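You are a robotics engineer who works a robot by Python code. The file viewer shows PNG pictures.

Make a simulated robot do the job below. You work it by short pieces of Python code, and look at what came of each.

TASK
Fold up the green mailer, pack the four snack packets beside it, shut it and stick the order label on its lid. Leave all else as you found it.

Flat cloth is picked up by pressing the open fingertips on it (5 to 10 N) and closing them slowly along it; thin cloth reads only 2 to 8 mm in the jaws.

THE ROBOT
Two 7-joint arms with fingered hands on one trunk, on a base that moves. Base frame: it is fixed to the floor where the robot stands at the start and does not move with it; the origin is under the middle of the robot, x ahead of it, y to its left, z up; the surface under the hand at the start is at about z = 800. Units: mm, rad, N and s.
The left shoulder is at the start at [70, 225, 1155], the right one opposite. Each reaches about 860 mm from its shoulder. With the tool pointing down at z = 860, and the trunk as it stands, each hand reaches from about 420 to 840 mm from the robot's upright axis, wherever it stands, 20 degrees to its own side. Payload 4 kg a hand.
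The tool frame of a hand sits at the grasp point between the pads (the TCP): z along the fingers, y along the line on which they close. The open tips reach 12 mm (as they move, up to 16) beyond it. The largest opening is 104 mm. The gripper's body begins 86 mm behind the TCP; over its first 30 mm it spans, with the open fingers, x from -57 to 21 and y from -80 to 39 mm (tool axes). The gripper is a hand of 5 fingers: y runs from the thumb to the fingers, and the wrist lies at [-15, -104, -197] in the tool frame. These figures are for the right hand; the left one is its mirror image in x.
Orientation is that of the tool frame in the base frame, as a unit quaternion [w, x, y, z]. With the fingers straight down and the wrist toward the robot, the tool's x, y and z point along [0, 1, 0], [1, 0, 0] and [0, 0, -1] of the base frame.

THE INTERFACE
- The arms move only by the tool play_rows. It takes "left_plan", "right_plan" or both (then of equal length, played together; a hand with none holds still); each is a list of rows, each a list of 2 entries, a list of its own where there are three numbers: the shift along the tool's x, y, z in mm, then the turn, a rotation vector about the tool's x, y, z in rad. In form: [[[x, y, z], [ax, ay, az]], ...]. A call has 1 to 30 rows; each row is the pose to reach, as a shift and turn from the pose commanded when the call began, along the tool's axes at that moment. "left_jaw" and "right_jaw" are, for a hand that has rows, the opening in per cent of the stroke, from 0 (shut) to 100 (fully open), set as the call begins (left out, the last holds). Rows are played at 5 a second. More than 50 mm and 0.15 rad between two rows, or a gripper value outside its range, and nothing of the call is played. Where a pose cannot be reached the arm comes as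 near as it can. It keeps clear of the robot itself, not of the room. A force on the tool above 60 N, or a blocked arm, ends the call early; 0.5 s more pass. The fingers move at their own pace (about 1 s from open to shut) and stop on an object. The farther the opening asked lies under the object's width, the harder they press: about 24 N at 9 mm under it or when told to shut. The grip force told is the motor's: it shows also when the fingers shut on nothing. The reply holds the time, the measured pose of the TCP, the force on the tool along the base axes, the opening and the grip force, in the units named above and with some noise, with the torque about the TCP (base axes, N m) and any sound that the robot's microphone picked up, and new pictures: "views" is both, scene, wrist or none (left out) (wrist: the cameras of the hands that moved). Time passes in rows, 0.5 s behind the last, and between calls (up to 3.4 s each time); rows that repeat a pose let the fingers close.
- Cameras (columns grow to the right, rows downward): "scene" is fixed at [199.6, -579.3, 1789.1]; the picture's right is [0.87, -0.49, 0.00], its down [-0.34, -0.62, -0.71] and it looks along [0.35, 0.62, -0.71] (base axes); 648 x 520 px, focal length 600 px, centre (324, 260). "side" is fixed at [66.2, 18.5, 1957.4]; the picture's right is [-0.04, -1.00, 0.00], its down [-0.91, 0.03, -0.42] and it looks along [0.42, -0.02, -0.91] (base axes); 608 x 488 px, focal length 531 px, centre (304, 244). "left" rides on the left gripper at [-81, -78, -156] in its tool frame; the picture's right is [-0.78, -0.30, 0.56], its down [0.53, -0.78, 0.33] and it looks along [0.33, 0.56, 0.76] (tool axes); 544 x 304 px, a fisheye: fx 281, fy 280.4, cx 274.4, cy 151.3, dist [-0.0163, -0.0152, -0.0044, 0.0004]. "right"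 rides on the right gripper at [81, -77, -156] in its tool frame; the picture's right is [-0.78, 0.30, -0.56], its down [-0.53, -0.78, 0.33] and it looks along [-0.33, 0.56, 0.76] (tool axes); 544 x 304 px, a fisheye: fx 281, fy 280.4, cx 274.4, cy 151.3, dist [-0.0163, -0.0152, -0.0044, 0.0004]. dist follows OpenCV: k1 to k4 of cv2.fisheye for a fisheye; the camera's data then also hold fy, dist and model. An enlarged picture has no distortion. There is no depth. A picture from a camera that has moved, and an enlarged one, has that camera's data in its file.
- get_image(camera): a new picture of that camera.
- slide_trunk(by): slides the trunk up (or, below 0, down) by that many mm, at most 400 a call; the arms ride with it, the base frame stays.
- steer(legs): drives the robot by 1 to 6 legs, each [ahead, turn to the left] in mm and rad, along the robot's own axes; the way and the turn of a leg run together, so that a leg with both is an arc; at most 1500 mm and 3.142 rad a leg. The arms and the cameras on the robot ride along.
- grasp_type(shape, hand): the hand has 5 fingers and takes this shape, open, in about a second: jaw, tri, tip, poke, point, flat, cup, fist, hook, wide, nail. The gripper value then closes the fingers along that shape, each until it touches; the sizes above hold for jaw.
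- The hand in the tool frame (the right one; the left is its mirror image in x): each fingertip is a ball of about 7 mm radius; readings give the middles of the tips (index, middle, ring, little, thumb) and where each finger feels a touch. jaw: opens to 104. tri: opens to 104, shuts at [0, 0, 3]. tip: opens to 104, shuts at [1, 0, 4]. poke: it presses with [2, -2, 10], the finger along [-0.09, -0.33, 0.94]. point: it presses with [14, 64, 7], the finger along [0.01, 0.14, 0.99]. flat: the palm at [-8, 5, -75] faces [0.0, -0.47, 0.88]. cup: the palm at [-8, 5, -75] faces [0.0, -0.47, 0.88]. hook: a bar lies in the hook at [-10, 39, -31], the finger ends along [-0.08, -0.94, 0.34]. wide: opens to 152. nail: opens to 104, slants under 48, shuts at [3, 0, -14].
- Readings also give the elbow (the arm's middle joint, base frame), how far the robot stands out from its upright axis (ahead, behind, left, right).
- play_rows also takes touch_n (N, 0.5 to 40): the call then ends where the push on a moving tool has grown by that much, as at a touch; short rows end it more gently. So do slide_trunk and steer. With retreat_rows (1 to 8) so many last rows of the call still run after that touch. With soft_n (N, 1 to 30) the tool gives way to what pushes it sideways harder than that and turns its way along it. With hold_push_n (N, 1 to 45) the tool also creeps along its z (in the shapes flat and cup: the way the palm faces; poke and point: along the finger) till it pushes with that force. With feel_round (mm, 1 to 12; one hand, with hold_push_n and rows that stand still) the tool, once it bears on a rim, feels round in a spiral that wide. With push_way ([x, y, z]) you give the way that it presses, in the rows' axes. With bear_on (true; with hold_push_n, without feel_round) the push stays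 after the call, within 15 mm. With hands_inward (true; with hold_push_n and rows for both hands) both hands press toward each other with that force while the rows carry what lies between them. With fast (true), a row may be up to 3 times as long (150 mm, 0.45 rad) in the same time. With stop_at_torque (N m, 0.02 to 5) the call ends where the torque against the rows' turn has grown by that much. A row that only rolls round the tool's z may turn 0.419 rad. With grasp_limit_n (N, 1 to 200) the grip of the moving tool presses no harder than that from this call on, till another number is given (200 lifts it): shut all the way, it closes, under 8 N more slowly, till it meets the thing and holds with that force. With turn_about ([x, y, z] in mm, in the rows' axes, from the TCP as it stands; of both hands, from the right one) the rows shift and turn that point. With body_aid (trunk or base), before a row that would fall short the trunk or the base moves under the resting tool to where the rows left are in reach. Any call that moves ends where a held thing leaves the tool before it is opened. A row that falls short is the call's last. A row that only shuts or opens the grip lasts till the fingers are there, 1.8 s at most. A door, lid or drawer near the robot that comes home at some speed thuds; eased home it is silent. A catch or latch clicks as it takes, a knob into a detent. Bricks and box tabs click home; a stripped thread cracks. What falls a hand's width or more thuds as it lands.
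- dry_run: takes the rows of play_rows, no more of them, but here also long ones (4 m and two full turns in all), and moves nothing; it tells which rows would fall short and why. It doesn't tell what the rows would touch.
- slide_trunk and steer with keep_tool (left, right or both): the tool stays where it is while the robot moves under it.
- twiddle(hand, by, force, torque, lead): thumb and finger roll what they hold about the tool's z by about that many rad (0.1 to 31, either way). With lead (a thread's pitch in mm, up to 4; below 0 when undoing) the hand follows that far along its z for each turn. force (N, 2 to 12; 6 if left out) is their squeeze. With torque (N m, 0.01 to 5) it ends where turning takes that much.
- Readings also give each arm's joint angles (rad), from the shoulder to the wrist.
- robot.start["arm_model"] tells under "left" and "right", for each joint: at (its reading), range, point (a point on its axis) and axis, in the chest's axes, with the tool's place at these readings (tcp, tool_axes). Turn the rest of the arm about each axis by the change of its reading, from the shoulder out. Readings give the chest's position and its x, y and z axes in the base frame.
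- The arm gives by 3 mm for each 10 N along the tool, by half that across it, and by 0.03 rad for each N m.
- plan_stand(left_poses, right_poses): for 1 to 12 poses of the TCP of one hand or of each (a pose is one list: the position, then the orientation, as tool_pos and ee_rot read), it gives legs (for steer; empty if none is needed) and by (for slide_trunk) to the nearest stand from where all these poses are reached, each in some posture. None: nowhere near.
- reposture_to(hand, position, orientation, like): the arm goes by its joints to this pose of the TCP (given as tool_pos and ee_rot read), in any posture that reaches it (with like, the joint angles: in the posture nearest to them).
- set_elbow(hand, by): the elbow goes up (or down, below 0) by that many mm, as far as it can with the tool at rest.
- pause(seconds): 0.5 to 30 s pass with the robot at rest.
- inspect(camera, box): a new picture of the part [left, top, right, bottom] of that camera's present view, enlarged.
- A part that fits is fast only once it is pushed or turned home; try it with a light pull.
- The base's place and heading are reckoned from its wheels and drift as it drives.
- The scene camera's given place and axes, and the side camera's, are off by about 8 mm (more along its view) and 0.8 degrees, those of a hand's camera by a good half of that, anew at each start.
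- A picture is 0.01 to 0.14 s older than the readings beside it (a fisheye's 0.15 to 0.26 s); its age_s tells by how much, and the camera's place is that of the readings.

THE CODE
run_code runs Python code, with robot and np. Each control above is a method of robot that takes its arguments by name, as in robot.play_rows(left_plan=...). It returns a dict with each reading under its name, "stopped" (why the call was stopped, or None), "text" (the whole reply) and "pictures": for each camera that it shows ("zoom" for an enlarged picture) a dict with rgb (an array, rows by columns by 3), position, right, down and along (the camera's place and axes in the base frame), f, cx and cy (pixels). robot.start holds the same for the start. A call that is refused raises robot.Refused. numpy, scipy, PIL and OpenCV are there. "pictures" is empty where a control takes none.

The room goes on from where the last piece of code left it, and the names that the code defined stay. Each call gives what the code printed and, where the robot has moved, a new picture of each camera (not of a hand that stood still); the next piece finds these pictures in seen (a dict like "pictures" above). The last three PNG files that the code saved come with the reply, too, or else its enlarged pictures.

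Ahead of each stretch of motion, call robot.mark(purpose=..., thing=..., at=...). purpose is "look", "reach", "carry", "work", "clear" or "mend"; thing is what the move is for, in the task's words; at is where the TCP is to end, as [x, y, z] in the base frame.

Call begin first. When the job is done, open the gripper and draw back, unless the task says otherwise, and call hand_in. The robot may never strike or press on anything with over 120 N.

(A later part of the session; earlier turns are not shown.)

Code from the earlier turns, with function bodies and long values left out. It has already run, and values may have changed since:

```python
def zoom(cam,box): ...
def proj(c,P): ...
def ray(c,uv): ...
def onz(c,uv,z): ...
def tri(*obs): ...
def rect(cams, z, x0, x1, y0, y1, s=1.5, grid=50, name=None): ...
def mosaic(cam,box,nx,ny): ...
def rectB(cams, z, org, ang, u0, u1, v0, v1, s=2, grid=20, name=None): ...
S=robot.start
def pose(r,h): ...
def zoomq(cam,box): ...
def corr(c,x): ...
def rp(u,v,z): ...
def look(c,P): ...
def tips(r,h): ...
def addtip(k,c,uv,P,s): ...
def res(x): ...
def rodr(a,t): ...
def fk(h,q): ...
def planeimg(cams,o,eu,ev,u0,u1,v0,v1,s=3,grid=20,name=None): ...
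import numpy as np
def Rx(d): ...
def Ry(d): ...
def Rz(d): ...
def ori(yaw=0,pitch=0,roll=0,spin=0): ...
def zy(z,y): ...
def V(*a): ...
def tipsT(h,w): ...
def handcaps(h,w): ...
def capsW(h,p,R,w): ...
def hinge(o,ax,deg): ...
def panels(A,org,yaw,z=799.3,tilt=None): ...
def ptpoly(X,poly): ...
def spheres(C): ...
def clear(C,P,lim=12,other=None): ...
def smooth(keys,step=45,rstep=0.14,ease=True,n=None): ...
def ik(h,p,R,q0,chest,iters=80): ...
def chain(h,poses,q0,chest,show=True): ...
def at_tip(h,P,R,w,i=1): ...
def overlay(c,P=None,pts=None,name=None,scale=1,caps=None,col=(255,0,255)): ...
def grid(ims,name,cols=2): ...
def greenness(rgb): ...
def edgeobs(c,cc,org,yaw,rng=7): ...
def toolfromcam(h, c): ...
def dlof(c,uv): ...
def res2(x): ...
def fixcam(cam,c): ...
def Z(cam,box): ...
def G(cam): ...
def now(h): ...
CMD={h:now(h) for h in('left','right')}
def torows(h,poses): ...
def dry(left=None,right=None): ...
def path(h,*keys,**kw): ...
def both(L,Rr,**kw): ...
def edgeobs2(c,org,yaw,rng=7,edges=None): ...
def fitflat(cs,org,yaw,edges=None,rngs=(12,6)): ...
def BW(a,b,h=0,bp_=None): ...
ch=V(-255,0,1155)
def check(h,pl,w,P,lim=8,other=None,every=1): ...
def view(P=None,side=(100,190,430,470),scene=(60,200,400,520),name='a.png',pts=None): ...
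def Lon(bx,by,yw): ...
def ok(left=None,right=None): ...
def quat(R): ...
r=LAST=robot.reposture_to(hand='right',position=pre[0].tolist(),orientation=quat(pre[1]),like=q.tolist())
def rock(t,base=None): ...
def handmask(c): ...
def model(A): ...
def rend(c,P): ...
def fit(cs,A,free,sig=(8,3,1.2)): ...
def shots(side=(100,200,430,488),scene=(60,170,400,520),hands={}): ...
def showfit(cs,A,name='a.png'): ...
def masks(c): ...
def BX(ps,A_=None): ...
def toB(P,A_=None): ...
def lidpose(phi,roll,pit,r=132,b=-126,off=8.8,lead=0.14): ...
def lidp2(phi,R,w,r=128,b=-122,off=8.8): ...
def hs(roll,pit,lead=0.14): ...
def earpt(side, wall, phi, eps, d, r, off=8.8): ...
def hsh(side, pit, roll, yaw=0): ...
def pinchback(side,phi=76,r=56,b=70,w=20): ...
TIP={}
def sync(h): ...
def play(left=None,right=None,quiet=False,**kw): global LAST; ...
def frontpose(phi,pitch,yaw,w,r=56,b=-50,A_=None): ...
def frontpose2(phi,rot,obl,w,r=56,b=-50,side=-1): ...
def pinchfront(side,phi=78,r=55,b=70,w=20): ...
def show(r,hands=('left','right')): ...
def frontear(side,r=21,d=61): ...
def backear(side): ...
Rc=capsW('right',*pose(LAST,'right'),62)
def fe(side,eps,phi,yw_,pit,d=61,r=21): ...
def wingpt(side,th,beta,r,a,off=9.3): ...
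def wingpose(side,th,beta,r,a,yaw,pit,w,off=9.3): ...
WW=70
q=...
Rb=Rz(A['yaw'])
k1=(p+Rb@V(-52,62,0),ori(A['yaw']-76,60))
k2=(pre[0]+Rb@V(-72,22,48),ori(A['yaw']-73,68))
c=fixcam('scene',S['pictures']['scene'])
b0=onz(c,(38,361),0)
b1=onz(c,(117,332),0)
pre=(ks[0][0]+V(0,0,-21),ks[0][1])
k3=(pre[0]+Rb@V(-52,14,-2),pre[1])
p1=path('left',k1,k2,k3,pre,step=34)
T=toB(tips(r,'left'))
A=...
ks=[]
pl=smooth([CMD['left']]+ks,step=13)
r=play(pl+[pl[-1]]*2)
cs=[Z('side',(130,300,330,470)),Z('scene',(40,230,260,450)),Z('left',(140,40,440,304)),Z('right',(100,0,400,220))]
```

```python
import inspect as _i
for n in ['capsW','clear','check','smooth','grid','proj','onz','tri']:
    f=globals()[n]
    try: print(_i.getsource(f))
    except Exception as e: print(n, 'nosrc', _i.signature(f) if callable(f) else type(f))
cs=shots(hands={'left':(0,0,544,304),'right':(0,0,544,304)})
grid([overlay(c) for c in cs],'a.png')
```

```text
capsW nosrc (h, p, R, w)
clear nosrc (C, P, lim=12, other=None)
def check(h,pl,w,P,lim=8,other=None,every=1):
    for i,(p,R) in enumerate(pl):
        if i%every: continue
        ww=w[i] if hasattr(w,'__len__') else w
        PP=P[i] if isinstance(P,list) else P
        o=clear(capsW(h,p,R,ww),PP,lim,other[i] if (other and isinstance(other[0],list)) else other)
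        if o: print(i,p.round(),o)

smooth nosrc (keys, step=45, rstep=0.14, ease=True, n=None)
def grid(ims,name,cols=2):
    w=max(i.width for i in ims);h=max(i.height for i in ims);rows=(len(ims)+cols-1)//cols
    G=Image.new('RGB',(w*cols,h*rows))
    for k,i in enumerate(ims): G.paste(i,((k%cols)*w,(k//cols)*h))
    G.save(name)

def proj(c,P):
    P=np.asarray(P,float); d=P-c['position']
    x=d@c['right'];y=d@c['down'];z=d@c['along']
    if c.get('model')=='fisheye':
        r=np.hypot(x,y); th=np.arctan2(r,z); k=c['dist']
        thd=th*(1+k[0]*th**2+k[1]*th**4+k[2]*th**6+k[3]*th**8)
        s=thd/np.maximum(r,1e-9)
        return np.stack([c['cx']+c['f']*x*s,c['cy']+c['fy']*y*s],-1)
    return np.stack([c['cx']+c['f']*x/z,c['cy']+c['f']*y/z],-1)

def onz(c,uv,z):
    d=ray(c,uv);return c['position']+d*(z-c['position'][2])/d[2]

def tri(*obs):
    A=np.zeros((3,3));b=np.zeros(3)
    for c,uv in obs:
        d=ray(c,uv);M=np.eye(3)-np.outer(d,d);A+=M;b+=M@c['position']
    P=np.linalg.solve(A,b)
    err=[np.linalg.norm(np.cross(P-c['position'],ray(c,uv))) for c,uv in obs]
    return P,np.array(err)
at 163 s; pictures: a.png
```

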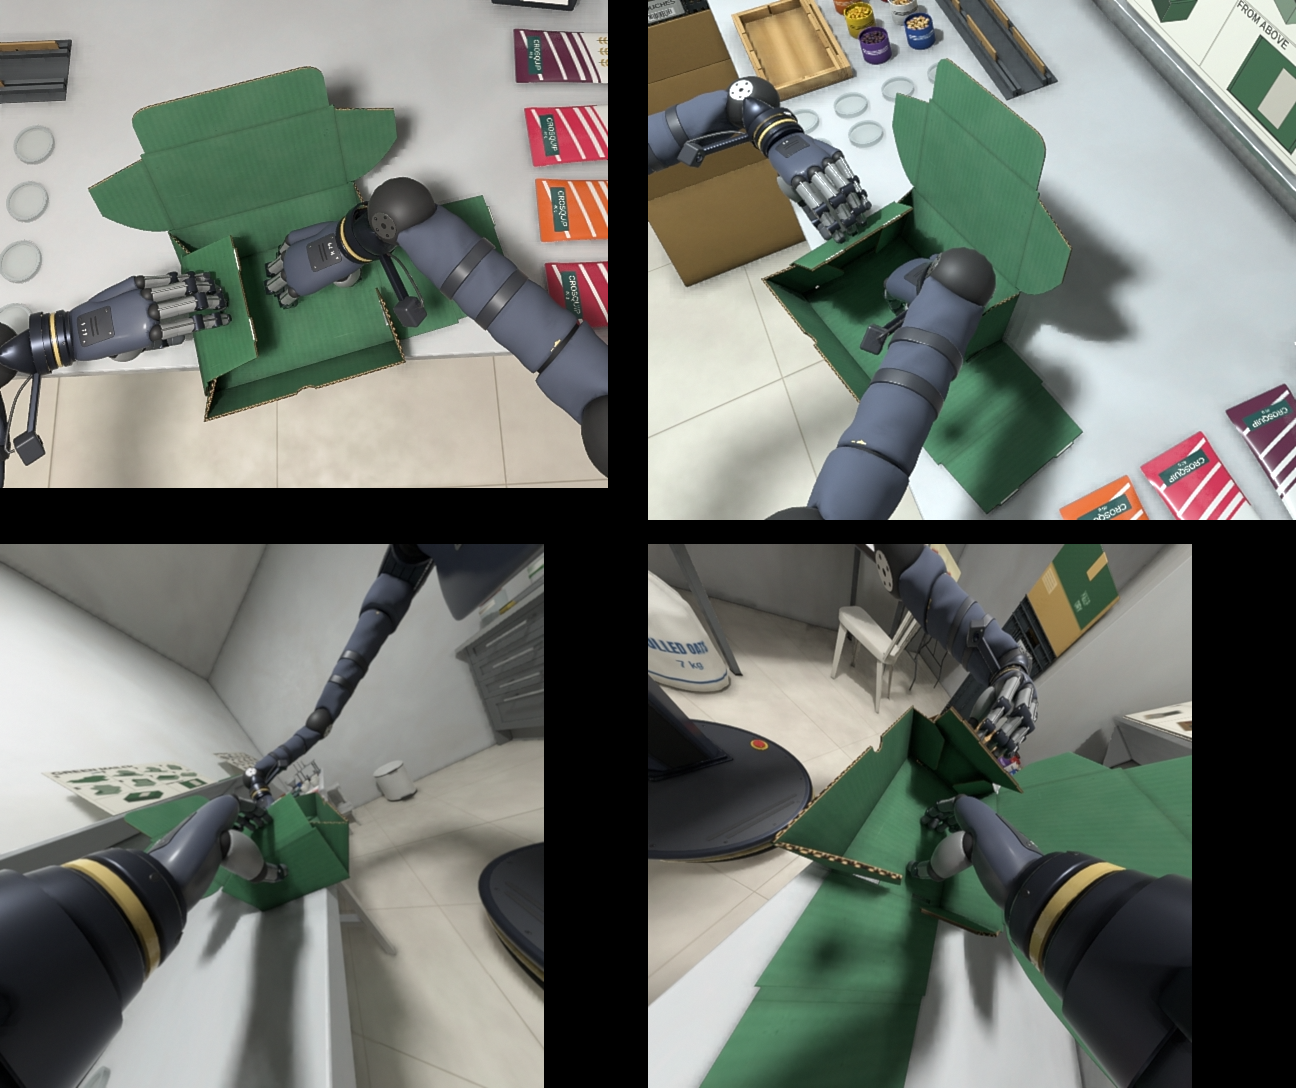

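```python
c1=Z('side',(170,300,330,440));c2=Z('scene',(110,250,290,420));c3=Z('right',(220,130,420,300));c4=Z('left',(200,220,380,304))
B=dict(A);B.update(outL=102,inL=52)
P=model(B);print({k:v.round(0).tolist() for k,v in P.items() if k[-1]=='L'})
grid([overlay(c,P) for c in (c1,c2,c3,c4)],'a.png')
grid([overlay(c) for c in (c1,c2,c3,c4)],'b.png')
```

```text
{'efL': [[188.0, 216.0, 804.0], [249.0, 230.0, 831.0], [251.0, 231.0, 837.0], [231.0, 226.0, 886.0], [203.0, 219.0, 888.0], [160.0, 209.0, 872.0]], 'ebL': [[339.0, 252.0, 804.0], [281.0, 238.0, 836.0], [280.0, 237.0, 842.0], [304.0, 243.0, 889.0], [331.0, 250.0, 889.0], [373.0, 260.0, 869.0]], 'dustL': [[377.0, 252.0, 874.0], [374.0, 270.0, 878.0], [373.0, 287.0, 889.0], [375.0, 306.0, 909.0], [378.0, 324.0, 934.0], [393.0, 327.0, 985.0], [415.0, 261.0, 1007.0]], 'outL': [[187.0, 218.0, 802.0], [191.0, 202.0, 879.0], [342.0, 238.0, 879.0], [339.0, 255.0, 802.0]], 'stripL': [[195.0, 203.0, 879.0], [195.0, 200.0, 884.0], [339.0, 234.0, 884.0], [339.0, 238.0, 879.0]], 'inL': [[195.0, 200.0, 884.0], [214.0, 134.0, 918.0], [352.0, 166.0, 918.0], [339.0, 234.0, 884.0]]}
at 163 s; pictures: a.png, b.png
```

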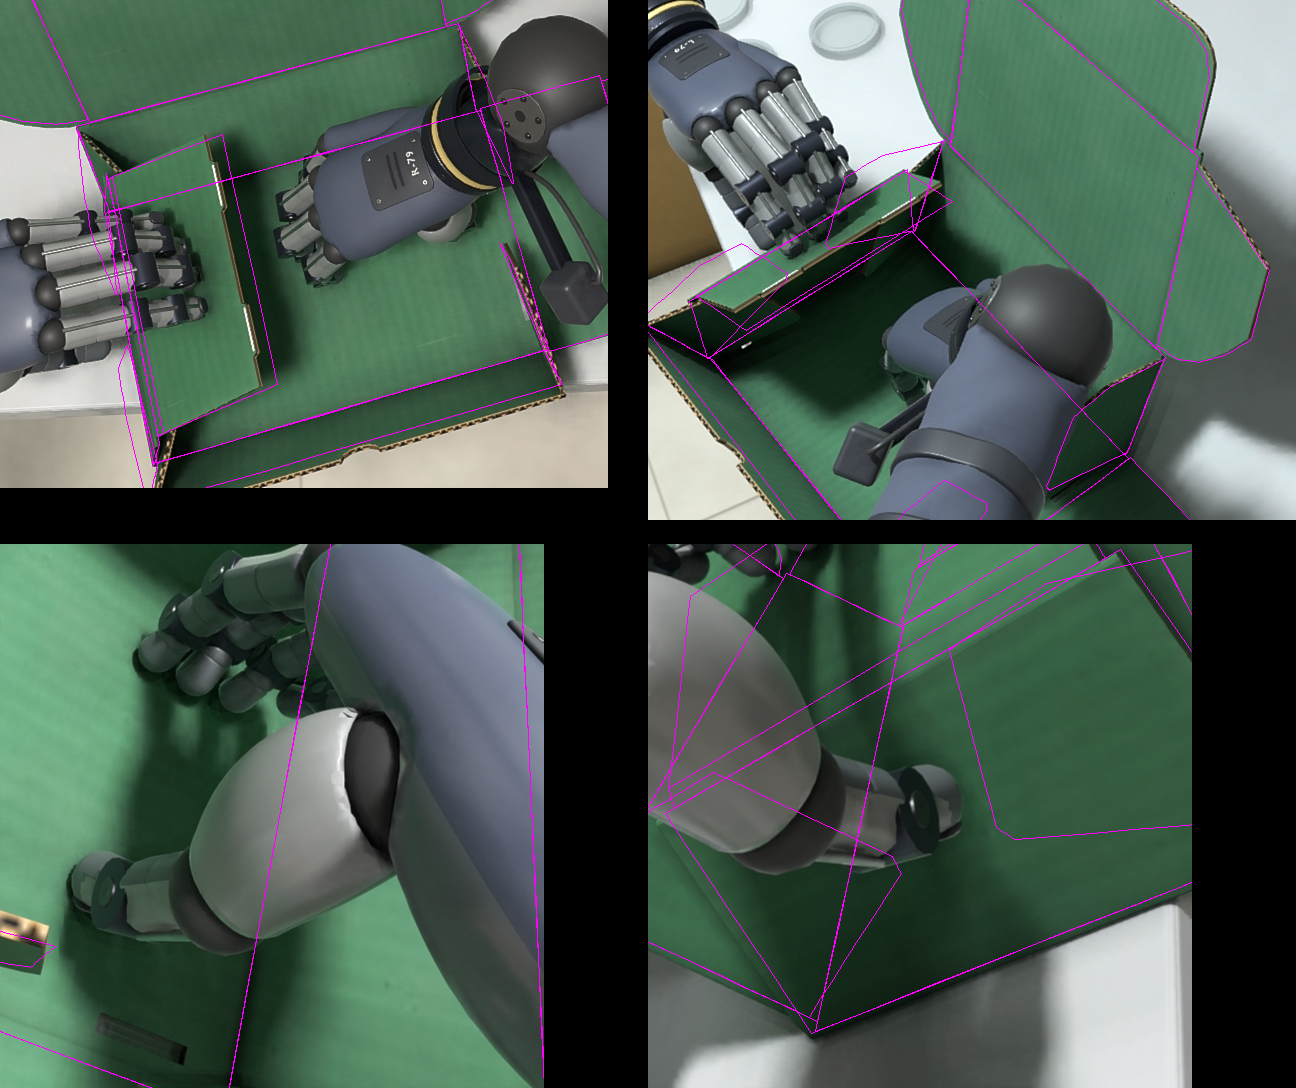

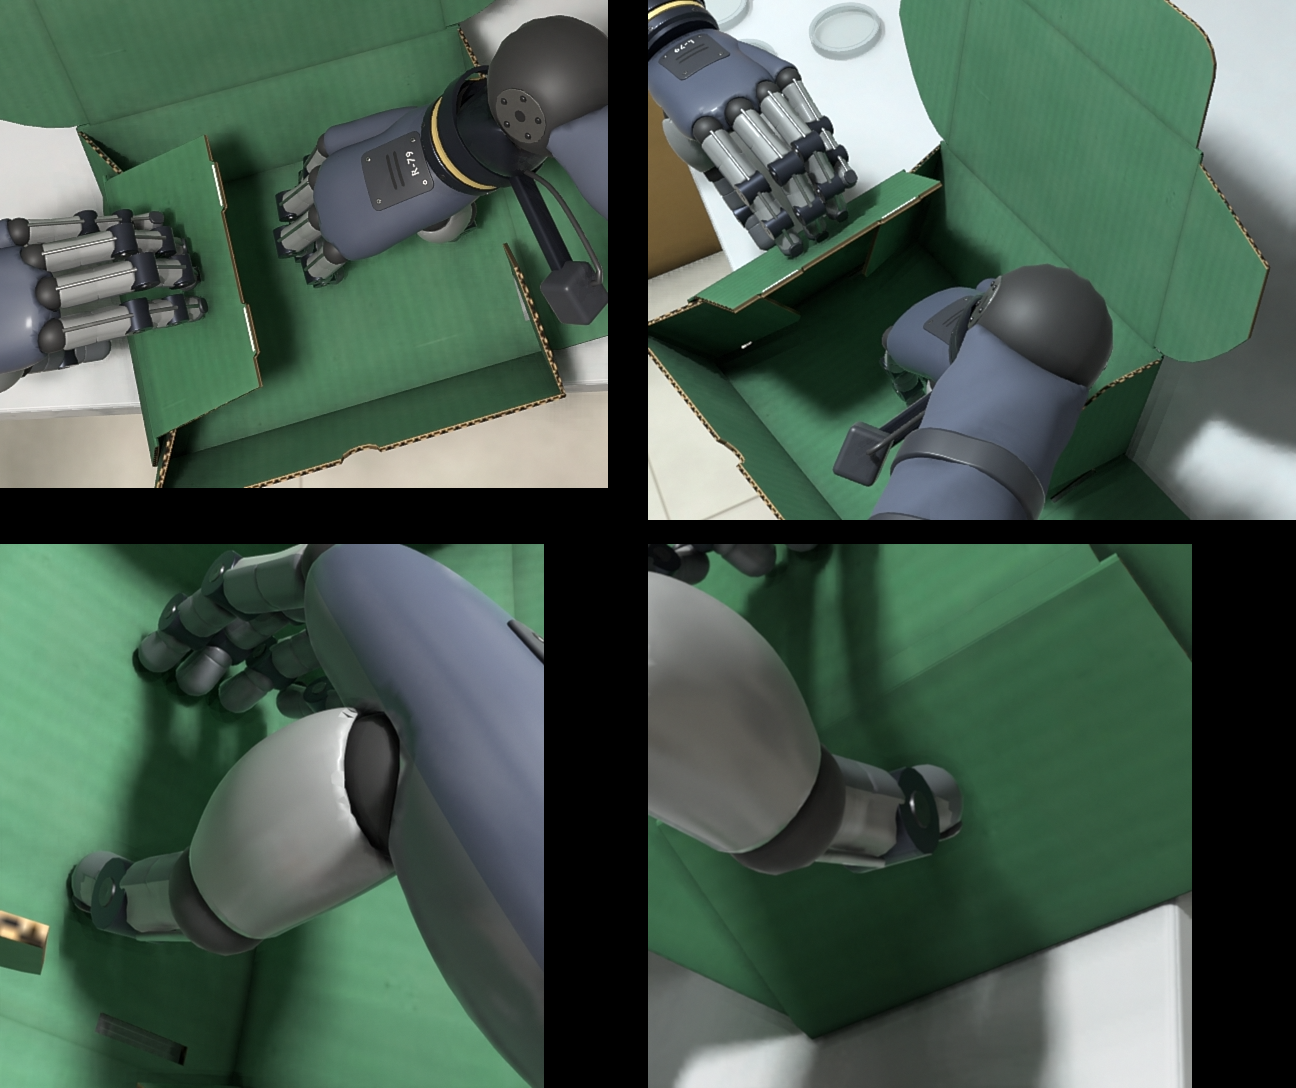

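```python
A.update(outL=101,inL=50,efL=108,ebL=108)
r=robot.dry_run(right_plan=[[[0,0,0],[0,0,0]]]);print(r['text'][:300])
print(LAST['text'][:2500])
def Rw(rho,tau): return Ry(-rho)@hsh(-1,90-tau,0)
print(Rw(10,40).round(2))
for w in (104,90,70,50,30,10,0): print(w,tipsT('right',w).round(0).tolist())
P=model(A);print({k:toB(v).round(0).tolist() for k,v in P.items() if k in('efR','ebR')})
```

```text
every row is in reach
right fingertips at the last pose, as now bent (base frame): [[294.0, 110.0, 799.0], [310.0, 115.0, 799.0], [327.0, 120.0, 803.0], [341.0, 125.0, 815.0], [317.0, 37.0, 800.0]]
clock: 162.9
left_tool_pos: [255.5, 215.7, 892.9]
left_ee_rot: [0.366, 0.923, 0.107, 0.044]
left_contact_force: [-0.1, 1.7, 3.7]
left_mean force: [0.09, 0.65, 2.48]
left_moment: [-0.1, -0.03, 0.02]
left_width: 71.5
left_gripper_force: 0.0
left_shape: jaw
left_fingertips: [[-6.7, 41.3, 3.8], [11.1, 42.8, 4.0], [27.6, 42.6, -0.2], [41.8, 44.3, -12.6], [0.7, -42.6, 2.8]]
left_touch: [-, [9.6, 42.9, 12.4], -, -, -]
left_joint angles: [0.342, 0.719, -0.178, 1.501, 2.087, -1.292, -1.34]
left_elbow: [-86.7, 438.2, 925.8]
right_tool_pos: [309.2, 79.3, 814.5]
right_ee_rot: [0.003, -0.114, 0.994, 0.002]
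right_contact_force: [0.2, -0.9, 19.7]
right_mean force: [-0.03, -0.41, 19.71]
right_moment: [-0.27, 0.02, 0.0]
right_width: 61.8
right_gripper_force: 0.7
right_shape: jaw
right_fingertips: [[5.9, 37.5, 4.0], [-10.6, 38.0, 3.7], [-28.6, 39.1, 0.0], [-42.8, 40.6, -11.9], [-0.1, -39.1, 3.3]]
right_touch: [[10.2, 40.7, 12.9], [-6.7, 37.5, 11.5], -, -, [3.2, -42.6, 11.6]]
right_joint angles: [1.136, 0.058, -1.194, 0.923, 1.592, -1.241, -1.115]
right_elbow: [117.2, -225.4, 1020.1]
left joints allow a turn about the tool's z of: [2.094, -0.873]
trunk travel left (down, up): [-650.0, 290.0]
robot x, y, heading: [-255.0, 1.5, -0.0]
stands out: [659.0, 270.0, 511.0, 308.0]
chest position: [-257.8, -1.9, 1154.6]
chest axes: [[1.0, 0.0013, 0.0024], [-0.0013, 1.0, 0.0002], [-0.0024, -0.0002, 1.0]]
[[-0.1  1.   0.1]
 [ 0.8  0.   0.6]
 [ 0.6  0.2 -0.8]]
104 [[6.0, 59.0, 3.0], [-11.0, 59.0, 4.0], [-28.0, 60.0, 0.0], [-43.0, 57.0, -19.0], [0.0, -59.0, 2.0]]
90 [[6.0, 52.0, 3.0], [-11.0, 52.0, 4.0], [-28.0, 53.0, 0.0], [-43.0, 51.0, -18.0], [0.0, -52.0, 2.0]]
70 [[6.0, 42.0, 3.0], [-11.0, 42.0, 4.0], [-28.0, 43.0, 0.0], [-43.0, 42.0, -17.0], [0.0, -42.0, 2.0]]
50 [[6.0, 32.0, 4.0], [-11.0, 32.0, 4.0], [-27.0, 33.0, 0.0], [-42.0, 33.0, -15.0], [0.0, -32.0, 3.0]]
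30 [[6.0, 22.0, 4.0], [-11.0, 22.0, 4.0], [-27.0, 23.0, 0.0], [-42.0, 24.0, -14.0], [0.0, -22.0, 3.0]]
10 [[6.0, 12.0, 4.0], [-11.0, 12.0, 4.0], [-27.0, 13.0, 0.0], [-42.0, 15.0, -13.0], [0.0, -12.0, 3.0]]
0 [[6.0, 7.0, 4.0], [-11.0, 7.0, 4.0], [-27.0, 8.0, 0.0], [-42.0, 10.0, -12.0], [0.0, -8.0, 3.0]]
{'efR': [[-78.0, -118.0, 3.0], [-16.0, -109.0, 29.0], [-14.0, -108.0, 35.0], [-35.0, -108.0, 84.0], [-62.0, -111.0, 86.0], [-106.0, -118.0, 70.0]], 'ebR': [[78.0, -118.0, 3.0], [18.0, -125.0, 35.0], [17.0, -126.0, 40.0], [42.0, -126.0, 87.0], [70.0, -123.0, 87.0], [113.0, -118.0, 67.0]]}
at 163 s; pictures: scene, side
```

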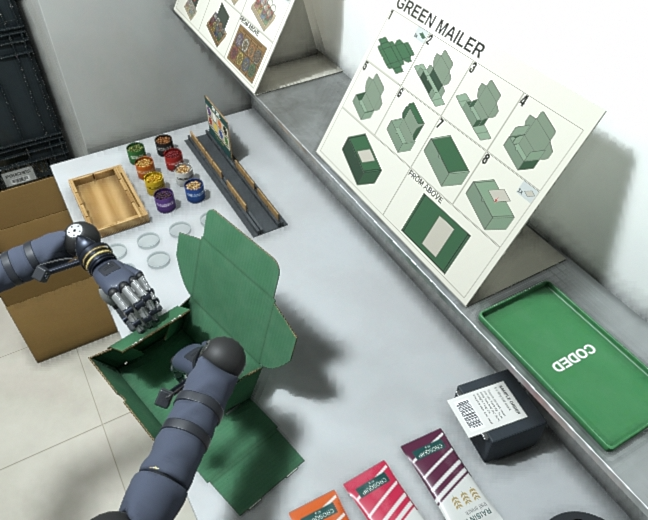

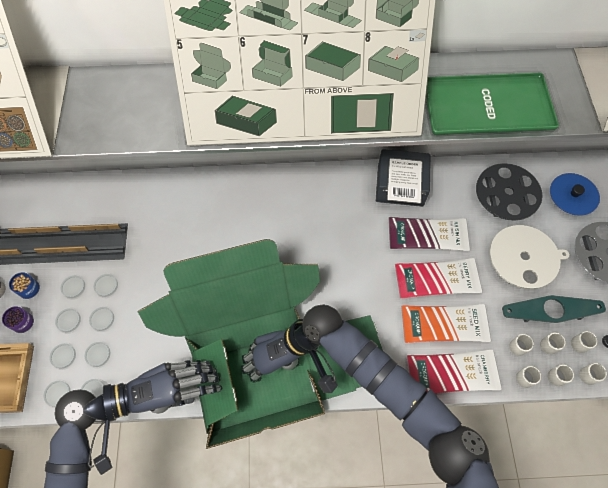

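```python
GW=V(-19.5,84,-12)   # groove between middle and ring finger, wide shape (estimate)
def gpose(a,b,h,rho,tau=35,g=None):
    R=Rw(rho,tau);return BX((V(a,b,h)-R@(GW if g is None else g),R))
pre=gpose(78,-122,118,5)
p0,R0=CMD['right'];print(toB(p0),toB(pre[0]))
k1=BX((V(6,-50,45),ori(88,0)))
k2=BX((V(0,-62,112),ori(62,3,0)))
print(ori(45,0).round(2))
pl=path('right',k1,k2,pre)
print(len(pl));P=model(A)
Lcaps=capsW('left',*pose(LAST,'left'),71)
check('right',pl,62,P,12,Lcaps)
ok(right=pl)
q=V(*LAST['right_joint angles']);ch=V(*LAST['chest position'])
q=chain('right',[(str(i),ps) for i,ps in enumerate(pl)][::2]+[('pre',pre),('touch',gpose(78,-122,86,5)),('mid',gpose(58,-122,83,8)),('end',gpose(40,-122,76,14))],q,ch)
```

```text
[  7.1 -46.3   1. ] [ -5.8 -99.1 112. ]
[[-0.5 -0.8 -0. ]
 [-0.8  0.5  0. ]
 [ 0.   0.  -1. ]]
47
0 [308.  75. 803.] ['base:t3 -7', 'table:t3 -8']
1 [308.  75. 803.] ['base:t3 -7', 'table:t3 -7']
2 [308.  75. 803.] ['base:t3 -8', 'table:i3 -7']
3 [308.  75. 804.] ['base:t3 -8', 'table:m3 -7']
4 [308.  75. 805.] ['base:t3 -8', 'table:m3 -6']
5 [308.  75. 806.] ['base:m3 -8', 'table:m3 -6']
6 [308.  75. 807.] ['base:m3 -7', 'table:m3 -4']
7 [308.  75. 808.] ['base:m3 -5', 'table:m3 -3']
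8 [308.  75. 810.] ['base:m3 -4', 'table:m3 -1']
9 [308.  75. 812.] ['base:m3 -2', 'lid:wrist 11', 'dustR:wrist 11', 'table:m3 1']
10 [308.  74. 814.] ['base:m3 1', 'lid:wrist 6', 'tuck:wrist 9', 'dustR:wrist 7', 'table:m3 3']
11 [308.  74. 817.] ['base:m3 4', 'lid:wrist 2', 'tuck:wrist 4', 'dustR:wrist 6', 'table:m3 6']
12 [308.  74. 821.] ['base:m3 7', 'lid:wrist -1', 'tuck:wrist 0', 'dustR:wrist 8', 'table:m3 10']
13 [308.  74. 825.] ['base:m3 11', 'lid:wrist -3', 'tuck:wrist -2']
14 [308.  73. 829.] ['lid:wrist -3', 'tuck:wrist -3']
15 [308.  73. 834.] ['lid:wrist -1', 'tuck:wrist -1']
16 [308.  72. 840.] ['lid:wrist 3', 'tuck:wrist 2']
17 [308.  72. 846.] ['lid:wrist 9', 'tuck:wrist 8']
18 [308.  69. 863.] ['tuck:wrist 12']
35 [306.  26. 914.] ['efR:t3 12']
36 [306.  25. 914.] ['efR:t3 11']
37 [306.  24. 914.] ['efR:t3 10']
38 [307.  23. 914.] ['efR:t3 10']
39 [307.  23. 914.] ['efR:t3 9']
40 [307.  22. 914.] ['efR:t3 9']
41 [307.  22. 914.] ['efR:t3 10']
42 [307.  22. 914.] ['efR:t3 11']
43 [307.  21. 914.] ['efR:t3 12']
44 [308.  21. 914.] ['ebR:r3 10']
45 [308.  21. 914.] ['ebR:r3 8']
46 [308.  21. 914.] ['ebR:r3 7']
Traceback (most recent call last):
  File "code87", line 13, in <module>
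    ok(right=pl)
    ~~^^^^^^^^^^
  File "code34", line 32, in ok
    t=robot.dry_run(**kw)['text'];g=t.startswith('every')
      ~~~~~~~~~~~~~^^^^^^
Refused: the rows must be a list of 1 to 30 entries
at 163 s; pictures: none, as the robot has not moved
```

```python
import types,dis
used=set()
def names(co):
    s={i.argval for i in dis.get_instructions(co) if i.opname=='LOAD_GLOBAL'}
    for c in co.co_consts:
        if isinstance(c,types.CodeType): s|=names(c)
    return s
HELP=['model','panels','BX','toB','ori','zy','hsh','at_tip','tipsT','tips','pose','capsW','clear','check','earpt','wingpt','wingpose','smooth','path','sync','ok','play','show','ik','chain','Z','G','shots','fit','showfit','overlay','grid','proj','onz','tri','rect','planeimg','fixcam']
todo=list(HELP);seenf=set()
while todo:
    n=todo.pop()
    if n in seenf: continue
    seenf.add(n);f=globals().get(n)
    if isinstance(f,types.FunctionType):
        for m in names(f.__code__):
            if m in globals(): used.add(m);todo.append(m)
print(sorted(used))
R0=np.array([[0,1,0],[1,0,0],[0,0,-1.]])
print(ori(45,0), np.abs(BX((V(8,-48,1),ori(90,0)))[1]-CMD['right'][1]).max(), np.abs(wingpose(1,95,58,53,0,90,43,70)[0]-CMD['left'][0]))
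k1=BX((V(6,-50,45),ori(88,0)))
k2=BX((V(0,-62,118),ori(62,3,0)))
pre=gpose(78,-122,124,5)
pl=path('right',k1,k2,pre)
print(len(pl));P=model(A)
Lcaps=capsW('left',*pose(LAST,'left'),71)
check('right',pl,62,P,12,Lcaps)
ok(right=pl)
q=V(*LAST['right_joint angles']);ch=V(*LAST['chest position'])
q=chain('right',[(str(i),ps) for i,ps in enumerate(pl)][::2]+[('pre',pre),('touch',gpose(78,-122,86,5)),('mid',gpose(58,-122,83,8)),('end',gpose(40,-122,76,14))],q,ch)
```

```text
['A', 'ARM', 'BX', 'CMD', 'CX', 'D', 'DR', 'Image', 'ImageDraw', 'LAST', 'PchipInterpolator', 'R0', 'Rot', 'Rx', 'Ry', 'Rz', 'Slerp', 'TABLE', 'TIP', 'V', 'Z', 'capsW', 'clear', 'corr', 'cv2', 'fixcam', 'fk', 'greenness', 'grid', 'handcaps', 'handmask', 'hinge', 'ik', 'least_squares', 'masks', 'model', 'np', 'ori', 'overlay', 'panels', 'pose', 'proj', 'ptpoly', 'ray', 'rend', 'robot', 'rodr', 'show', 'smooth', 'spheres', 'sync', 'tipsT', 'torows', 'wingpt', 'zoomq', 'zy']
[[-0.7  0.7  0. ]
 [ 0.7  0.7  0. ]
 [ 0.   0.  -1. ]] 0.0058904246035302865 [0. 0. 0.]
17
17 rows: in reach
0          err    0 0.00 margin j2 0.49 q [ 1.2  0.1 -1.2  1.   1.6 -1.2 -1.1] elb [ 117. -236. 1027.] wr [ 345.  -26. 1024.]
2          err    0 0.00 margin j2 0.56 q [ 1.2  0.2 -1.2  1.1  1.6 -1.2 -0.9] elb [ 121. -260. 1041.] wr [ 334.  -35. 1063.]
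4          err    0 0.00 margin j2 0.65 q [ 1.2  0.2 -1.2  1.3  1.5 -1.2 -0.6] elb [ 120. -290. 1053.] wr [ 310.  -49. 1100.]
6          err    0 0.00 margin j2 0.73 q [ 1.2  0.3 -1.2  1.5  1.4 -1.1 -0.2] elb [ 113. -315. 1051.] wr [ 288.  -64. 1108.]
8          err    0 0.00 margin j2 0.79 q [ 1.1  0.4 -1.1  1.5  1.3 -1.   0.1] elb [  99. -336. 1034.] wr [ 276.  -88. 1095.]
10         err    0 0.00 margin j2 0.85 q [ 1.1  0.5 -1.1  1.6  1.2 -1.   0.4] elb [  85. -355. 1019.] wr [ 260. -106. 1084.]
12         err    0 0.00 margin j4 0.82 q [ 1.   0.5 -1.1  1.7  1.1 -0.9  0.6] elb [  73. -368. 1008.] wr [ 245. -118. 1074.]
14         err    0 0.00 margin j4 0.77 q [ 1.   0.5 -1.1  1.7  1.  -0.9  0.9] elb [  63. -376. 1000.] wr [ 233. -125. 1068.]
16         err    0 0.00 margin j4 0.73 q [ 0.9  0.5 -1.   1.8  0.9 -0.9  1. ] elb [  55. -380.  992.] wr [ 223. -128. 1063.]
pre        err    0 0.00 margin j4 0.73 q [ 0.9  0.5 -1.   1.8  0.9 -0.9  1. ] elb [  56. -380.  992.] wr [ 223. -128. 1063.]
touch      err    0 0.00 margin j4 0.77 q [ 0.9  0.5 -1.   1.7  0.8 -0.9  1. ] elb [  43. -375.  970.] wr [ 223. -128. 1025.]
mid        err    0 0.00 margin j4 0.68 q [ 0.8  0.5 -1.   1.8  0.7 -0.8  1. ] elb [  21. -384.  953.] wr [ 197. -134. 1011.]
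end        err    0 0.00 margin j4 0.61 q [ 0.6  0.6 -0.9  1.9  0.6 -0.8  1. ] elb [ -12. -389.  926.] wr [ 167. -141.  982.]
at 163 s; pictures: scene, side
```

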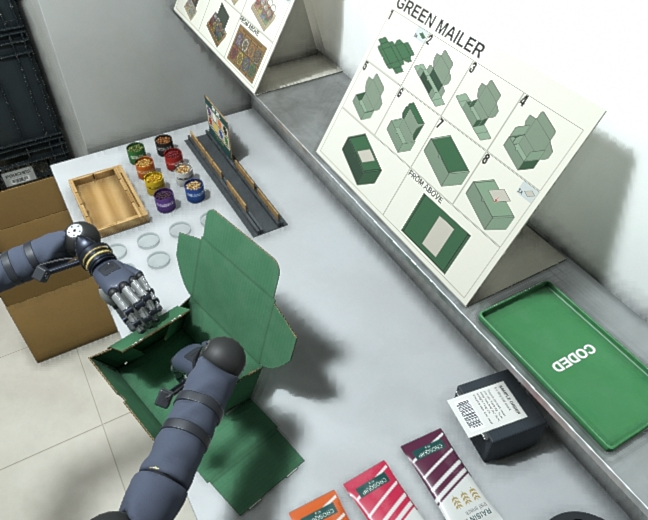

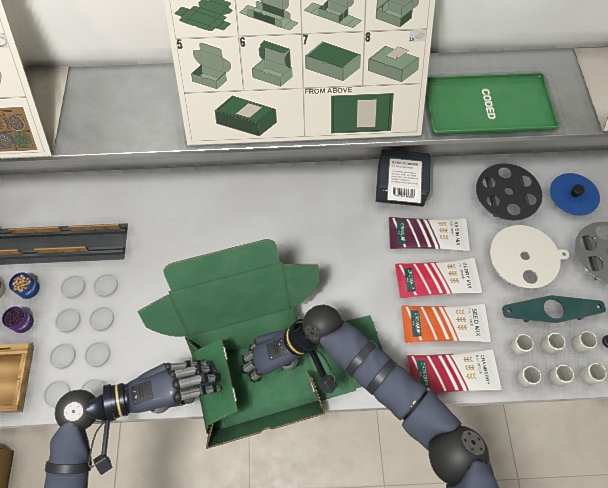

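```python
robot.mark(purpose='reach',thing='green mailer: back and front walls',at=pre[0].round().tolist())
r=play(right=pl)
r=LAST=robot.grasp_type(shape='wide',hand='right');show(r);print(r['right_fingertips'])
cs=shots();A=fit(cs,A,['x','y','yaw','back','lid','front'])
c1=Z('side',(170,300,380,460));c2=Z('scene',(130,280,330,480));c3=Z('right',(0,0,544,304))
grid([overlay(c,model(A),tips(r,'right')) for c in (c1,c2,c3)],'a.png')
```

```text
right cmd-plan [0. 0. 0.] act-cmd [ 1.8  1.8 -0.6]
t 166.8 stopped None
left [257.3 216.8 892. ] F [0.2 1.3 3.6] M [-0.12, -0.08, 0.01] w 71.0 g 0.1 q [ 0.3  0.7 -0.2  1.5  2.1 -1.3 -1.3]
right [309.9  22.8 919.1] F [-0.4  0.2  0.3] M [0.01, -0.02, -0.01] w 63.5 g 0.0 q [ 0.9  0.5 -1.   1.8  0.9 -1.   1. ]
left_touch: [-, [9.4, 41.9, 12.3], -, -, -]
t 167.7 stopped None
left [257.3 216.8 891.9] F [ 0.2 -0.2  2.2] M [-0.08, -0.05, 0.01] w 71.0 g 0.0 q [ 0.3  0.7 -0.2  1.5  2.1 -1.3 -1.3]
right [309.8  22.8 919.1] F [-0.1 -0.4 -0.4] M [-0.02, -0.01, -0.01] w 148.3 g 0.0 q [ 0.9  0.5 -1.   1.8  0.9 -1.   1. ]
left_touch: [-, [10.0, 42.8, 12.0], -, -, -]
[[5.9, 82.4, -13.4], [-10.6, 79.0, -11.6], [-27.9, 81.1, -14.8], [-45.2, 76.3, -34.8], [-1.1, -83.6, -12.4]]
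{'x': 292.2, 'y': 116.4, 'yaw': 13.4, 'back': 62.1, 'lid': 11.0, 'front': 65.1} cost 331
at 168 s; pictures: scene, right, side, a.png
```

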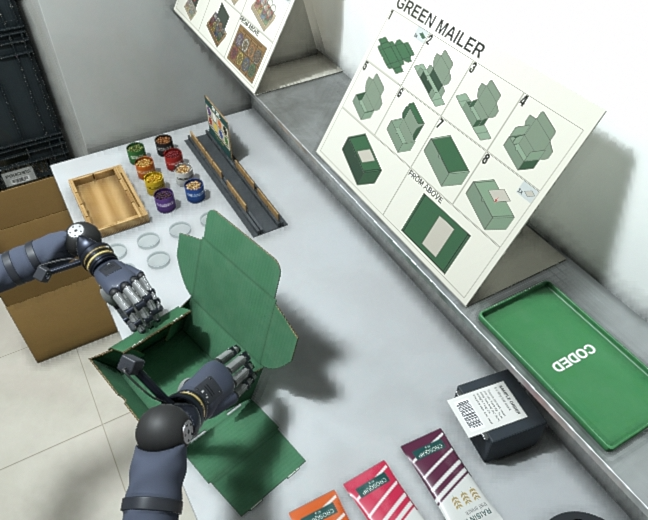

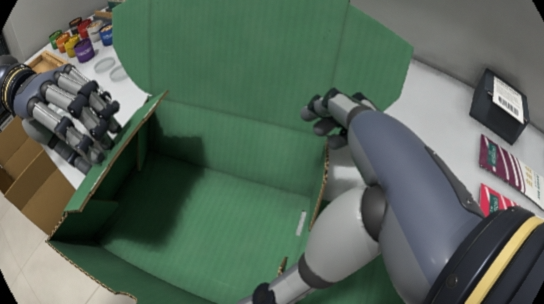

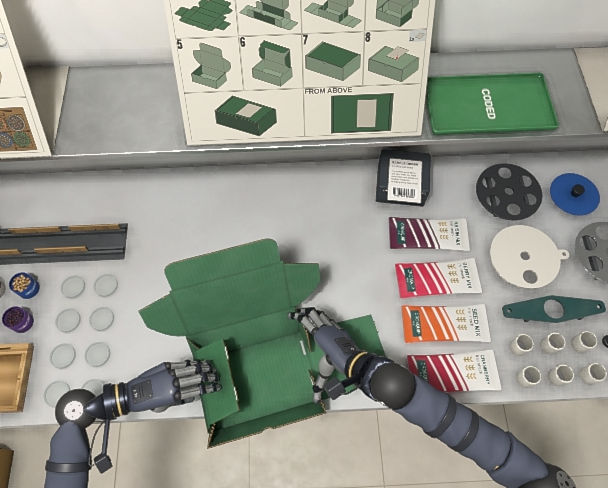

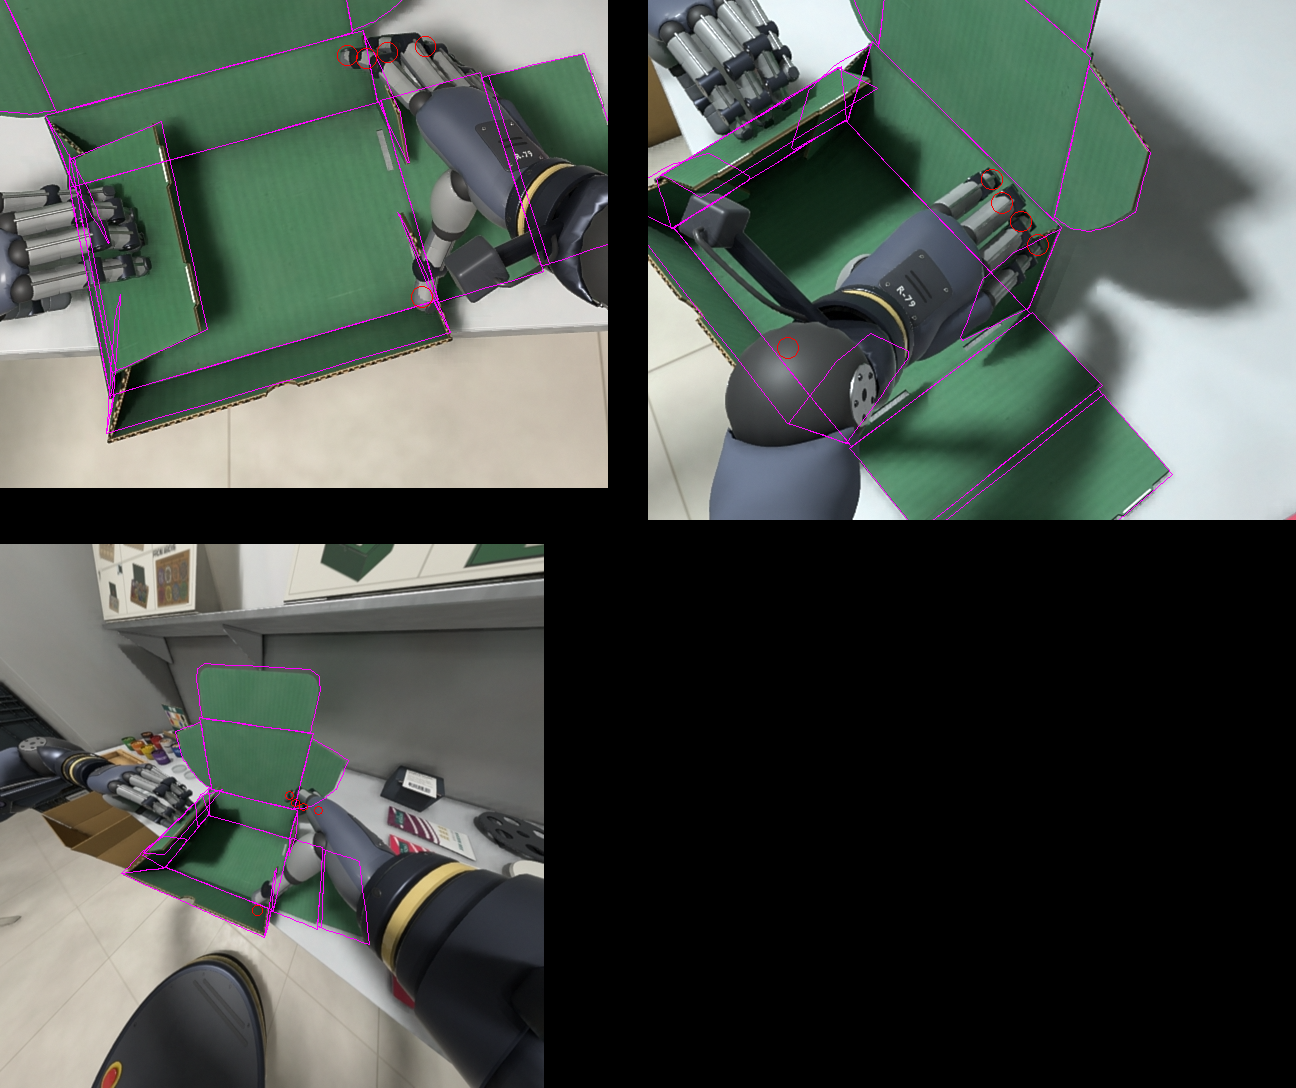

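```python
sync('right');print(TIP['right'],toB(CMD['right'][0]))
c1=Z('side',(285,300,345,400));c3=Z('right',(260,200,360,304));c2=Z('scene',(200,330,290,430))
P=model(A);T=CMD['right'][0]+TIP['right']@CMD['right'][1].T;print(toB(T))
grid([overlay(c,{k:P[k] for k in('ebR','efR')},T) for c in (c1,c3,c2)]+[overlay(c1)],'a.png')
```

```text
[[  5.8  82.  -14.4]
 [-11.5  80.  -10.8]
 [-27.9  80.9 -14.8]
 [-45.2  76.4 -34.7]
 [ -1.3 -82.7 -13.6]] [ -6.8 -96.6 118.1]
[[  73.5 -100.2  140.3]
 [  72.7 -112.3  127.3]
 [  74.1 -128.1  121.3]
 [  69.  -153.6  127.3]
 [ -90.1 -105.3  121.3]]
at 168 s; pictures: scene, side, a.png
```

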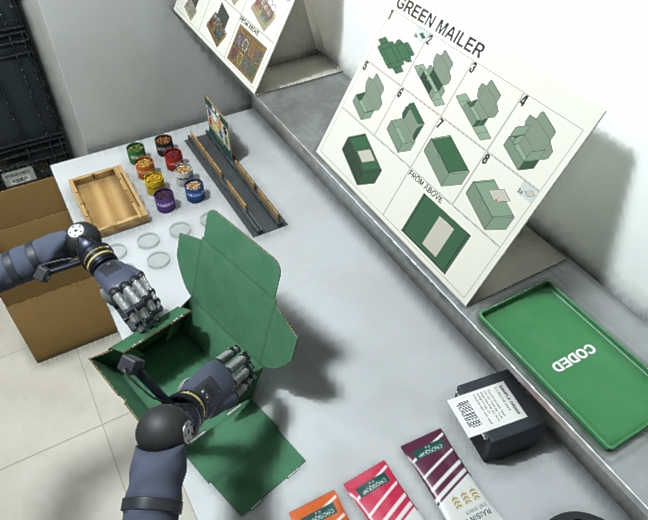

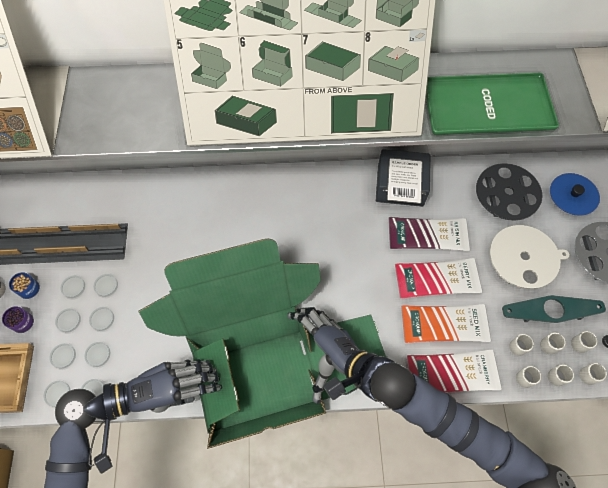

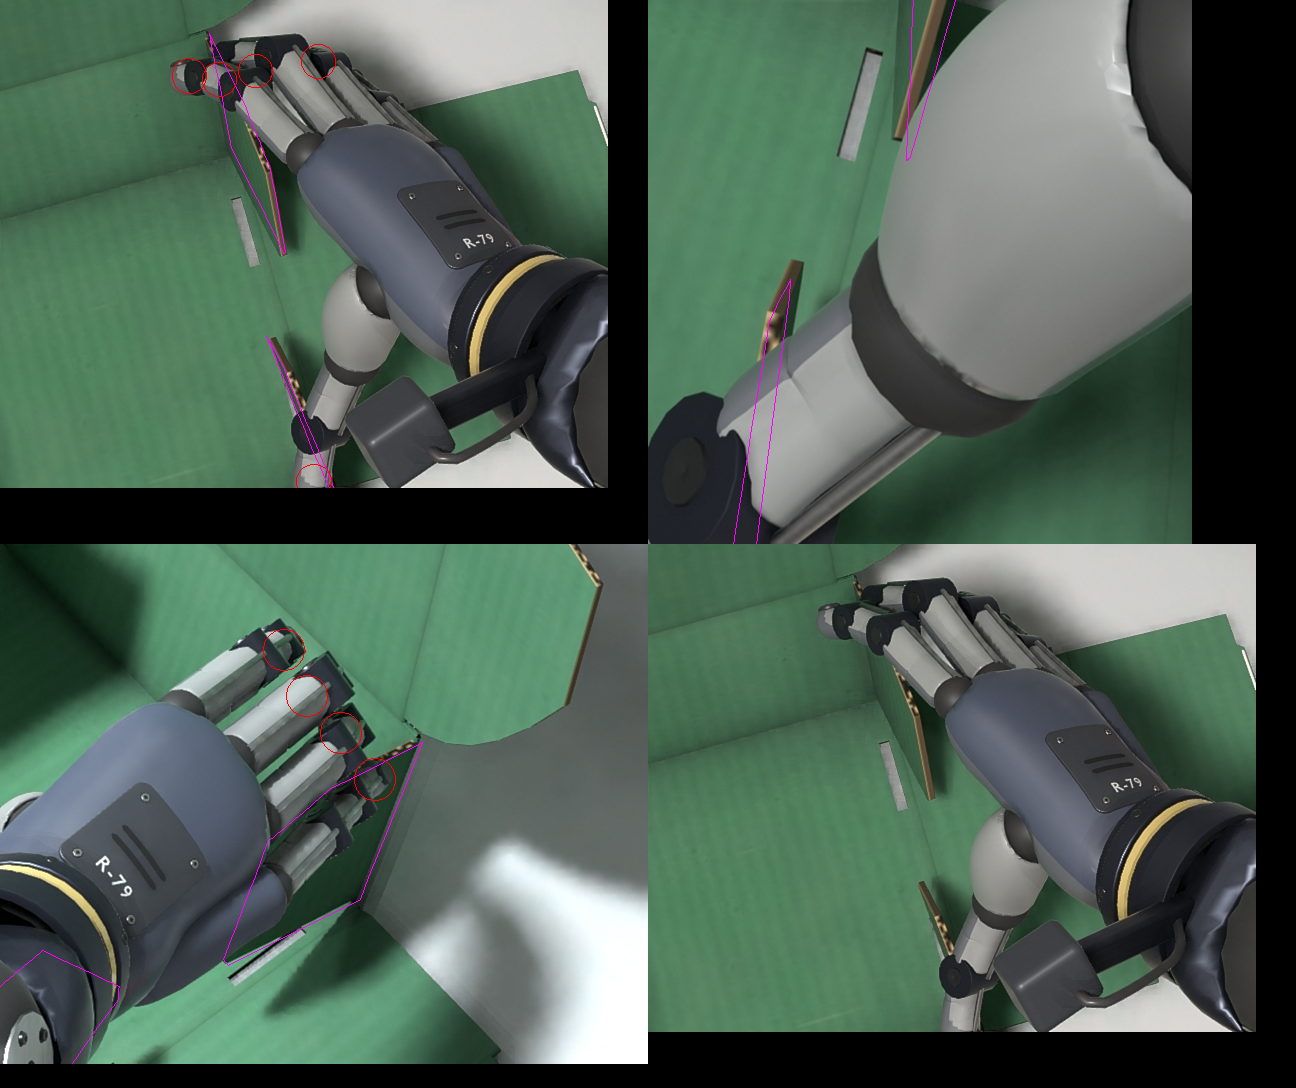

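```python
TW=TIP['right'].copy()
def Rw(rho,tau=35,psi=-6): return Rz(psi)@Ry(-rho)@hsh(-1,90-tau,0)
def rpose(a,b,h,rho,T=None,i=2,**k):
    R=Rw(rho,**k);T=TW if T is None else T
    return BX((V(a,b,h)-R@T[i],R))
def tB(ps,T=None): return toB(ps[0]+(TW if T is None else T)@ps[1].T)
k1=rpose(76,-132,96,2);k2=rpose(76,-132,78,2)
print(tB(k1));print(tB(rpose(76,-132,85,2)))
pl=path('right',k1,step=12,ease=False)+smooth([k1,k2],step=4,ease=False)
ok(right=pl)
robot.mark(purpose='reach',thing='green mailer: back ear',at=rpose(76,-132,85,2)[0].round().tolist())
r=play(right=pl,touch_n=2.0)
print(toB(tips(r,'right')),r['right_touch'],r['left_touch'])
cs=shots();B=fit(cs,A,['x','y','yaw','back','lid','front'])
c1=Z('side',(260,290,380,450));c3=Z('right',(200,180,400,304));c2=Z('scene',(180,310,310,450))
grid([overlay(c) for c in (c1,c3,c2)],'a.png')
```

```text
[[  79.3 -104.3  115. ]
 [  76.6 -116.2  102.1]
 [  76.  -132.    96. ]
 [  68.6 -156.9  102.3]
 [ -84.8  -92.4  104.6]]
[[  79.3 -104.3  104. ]
 [  76.6 -116.2   91.1]
 [  76.  -132.    85. ]
 [  68.6 -156.9   91.3]
 [ -84.8  -92.4   93.6]]
7 rows: in reach
right cmd-plan [0. 0. 0.] act-cmd [-0.7 -0.6 -1.5]
t 170.8 stopped None
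left [257.4 216.8 891.7] F [-0.3  1.   2.2] M [-0.14, -0.05, -0.04] w 71.0 g 0.0 q [ 0.3  0.7 -0.2  1.5  2.1 -1.3 -1.3]
right [311.7  25.7 879.2] F [-1.   0.4  0.2] M [-0.01, 0.02, 0.01] w 151.8 g 0.0 q [ 0.8  0.5 -1.   1.8  0.7 -1.   1.1]
left_touch: [-, [9.5, 42.5, 12.1], -, -, -]
Traceback (most recent call last):
  File "code91", line 13, in <module>
    print(toB(tips(r,'right')),r['right_touch'],r['left_touch'])
                               ~^^^^^^^^^^^^^^^
KeyError: 'right_touch'
at 171 s; pictures: scene, right, side
```

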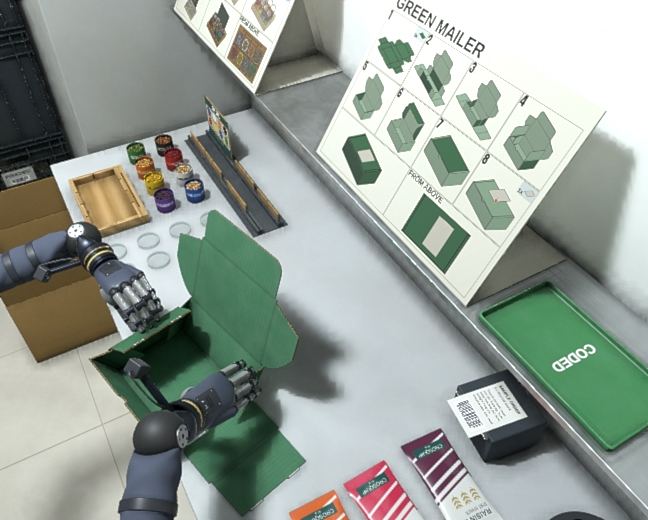

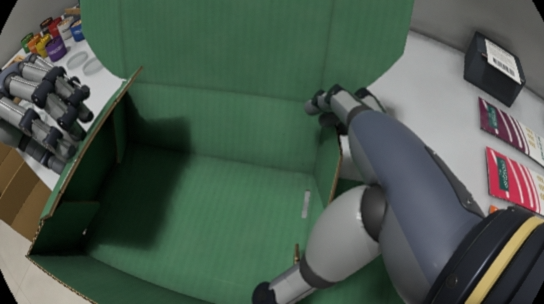

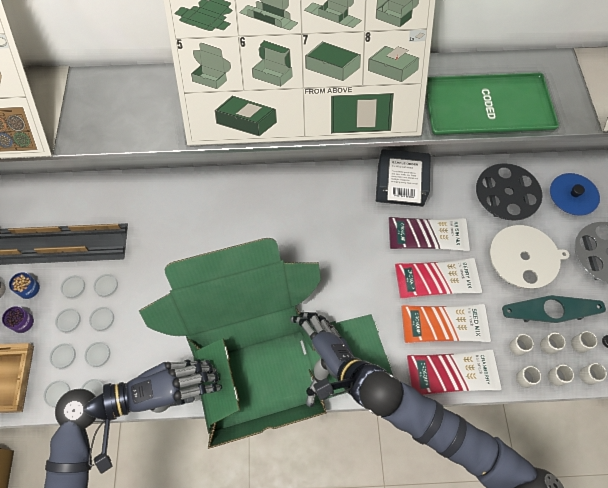

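```python
print(toB(tips(r,'right')),r['right_fingertips'])
cs=shots();B=fit(cs,A,['x','y','yaw','back','lid','front'])
c1=Z('side',(285,300,345,380));c3=Z('right',(250,165,330,245));c2=Z('scene',(215,350,275,420))
P=model(B)
grid([overlay(c) for c in (c1,c3,c2)]+[overlay(c3,{k:P[k] for k in('ebR','efR')},tips(r,'right'))],'a.png')
```

```text
[[  78.7 -104.4   97.3]
 [  78.9 -117.7   85.5]
 [  78.1 -134.1   78.2]
 [  69.6 -160.1   86. ]
 [ -86.4  -91.5   86.1]] [[7.0, 82.3, -15.1], [-10.6, 83.5, -12.9], [-28.2, 84.2, -16.3], [-45.6, 78.8, -38.2], [0.5, -83.5, -14.4]]
{'x': 292.5, 'y': 116.4, 'yaw': 13.4, 'back': 61.4, 'lid': 11.6, 'front': 64.8} cost 330
at 171 s; pictures: a.png
```

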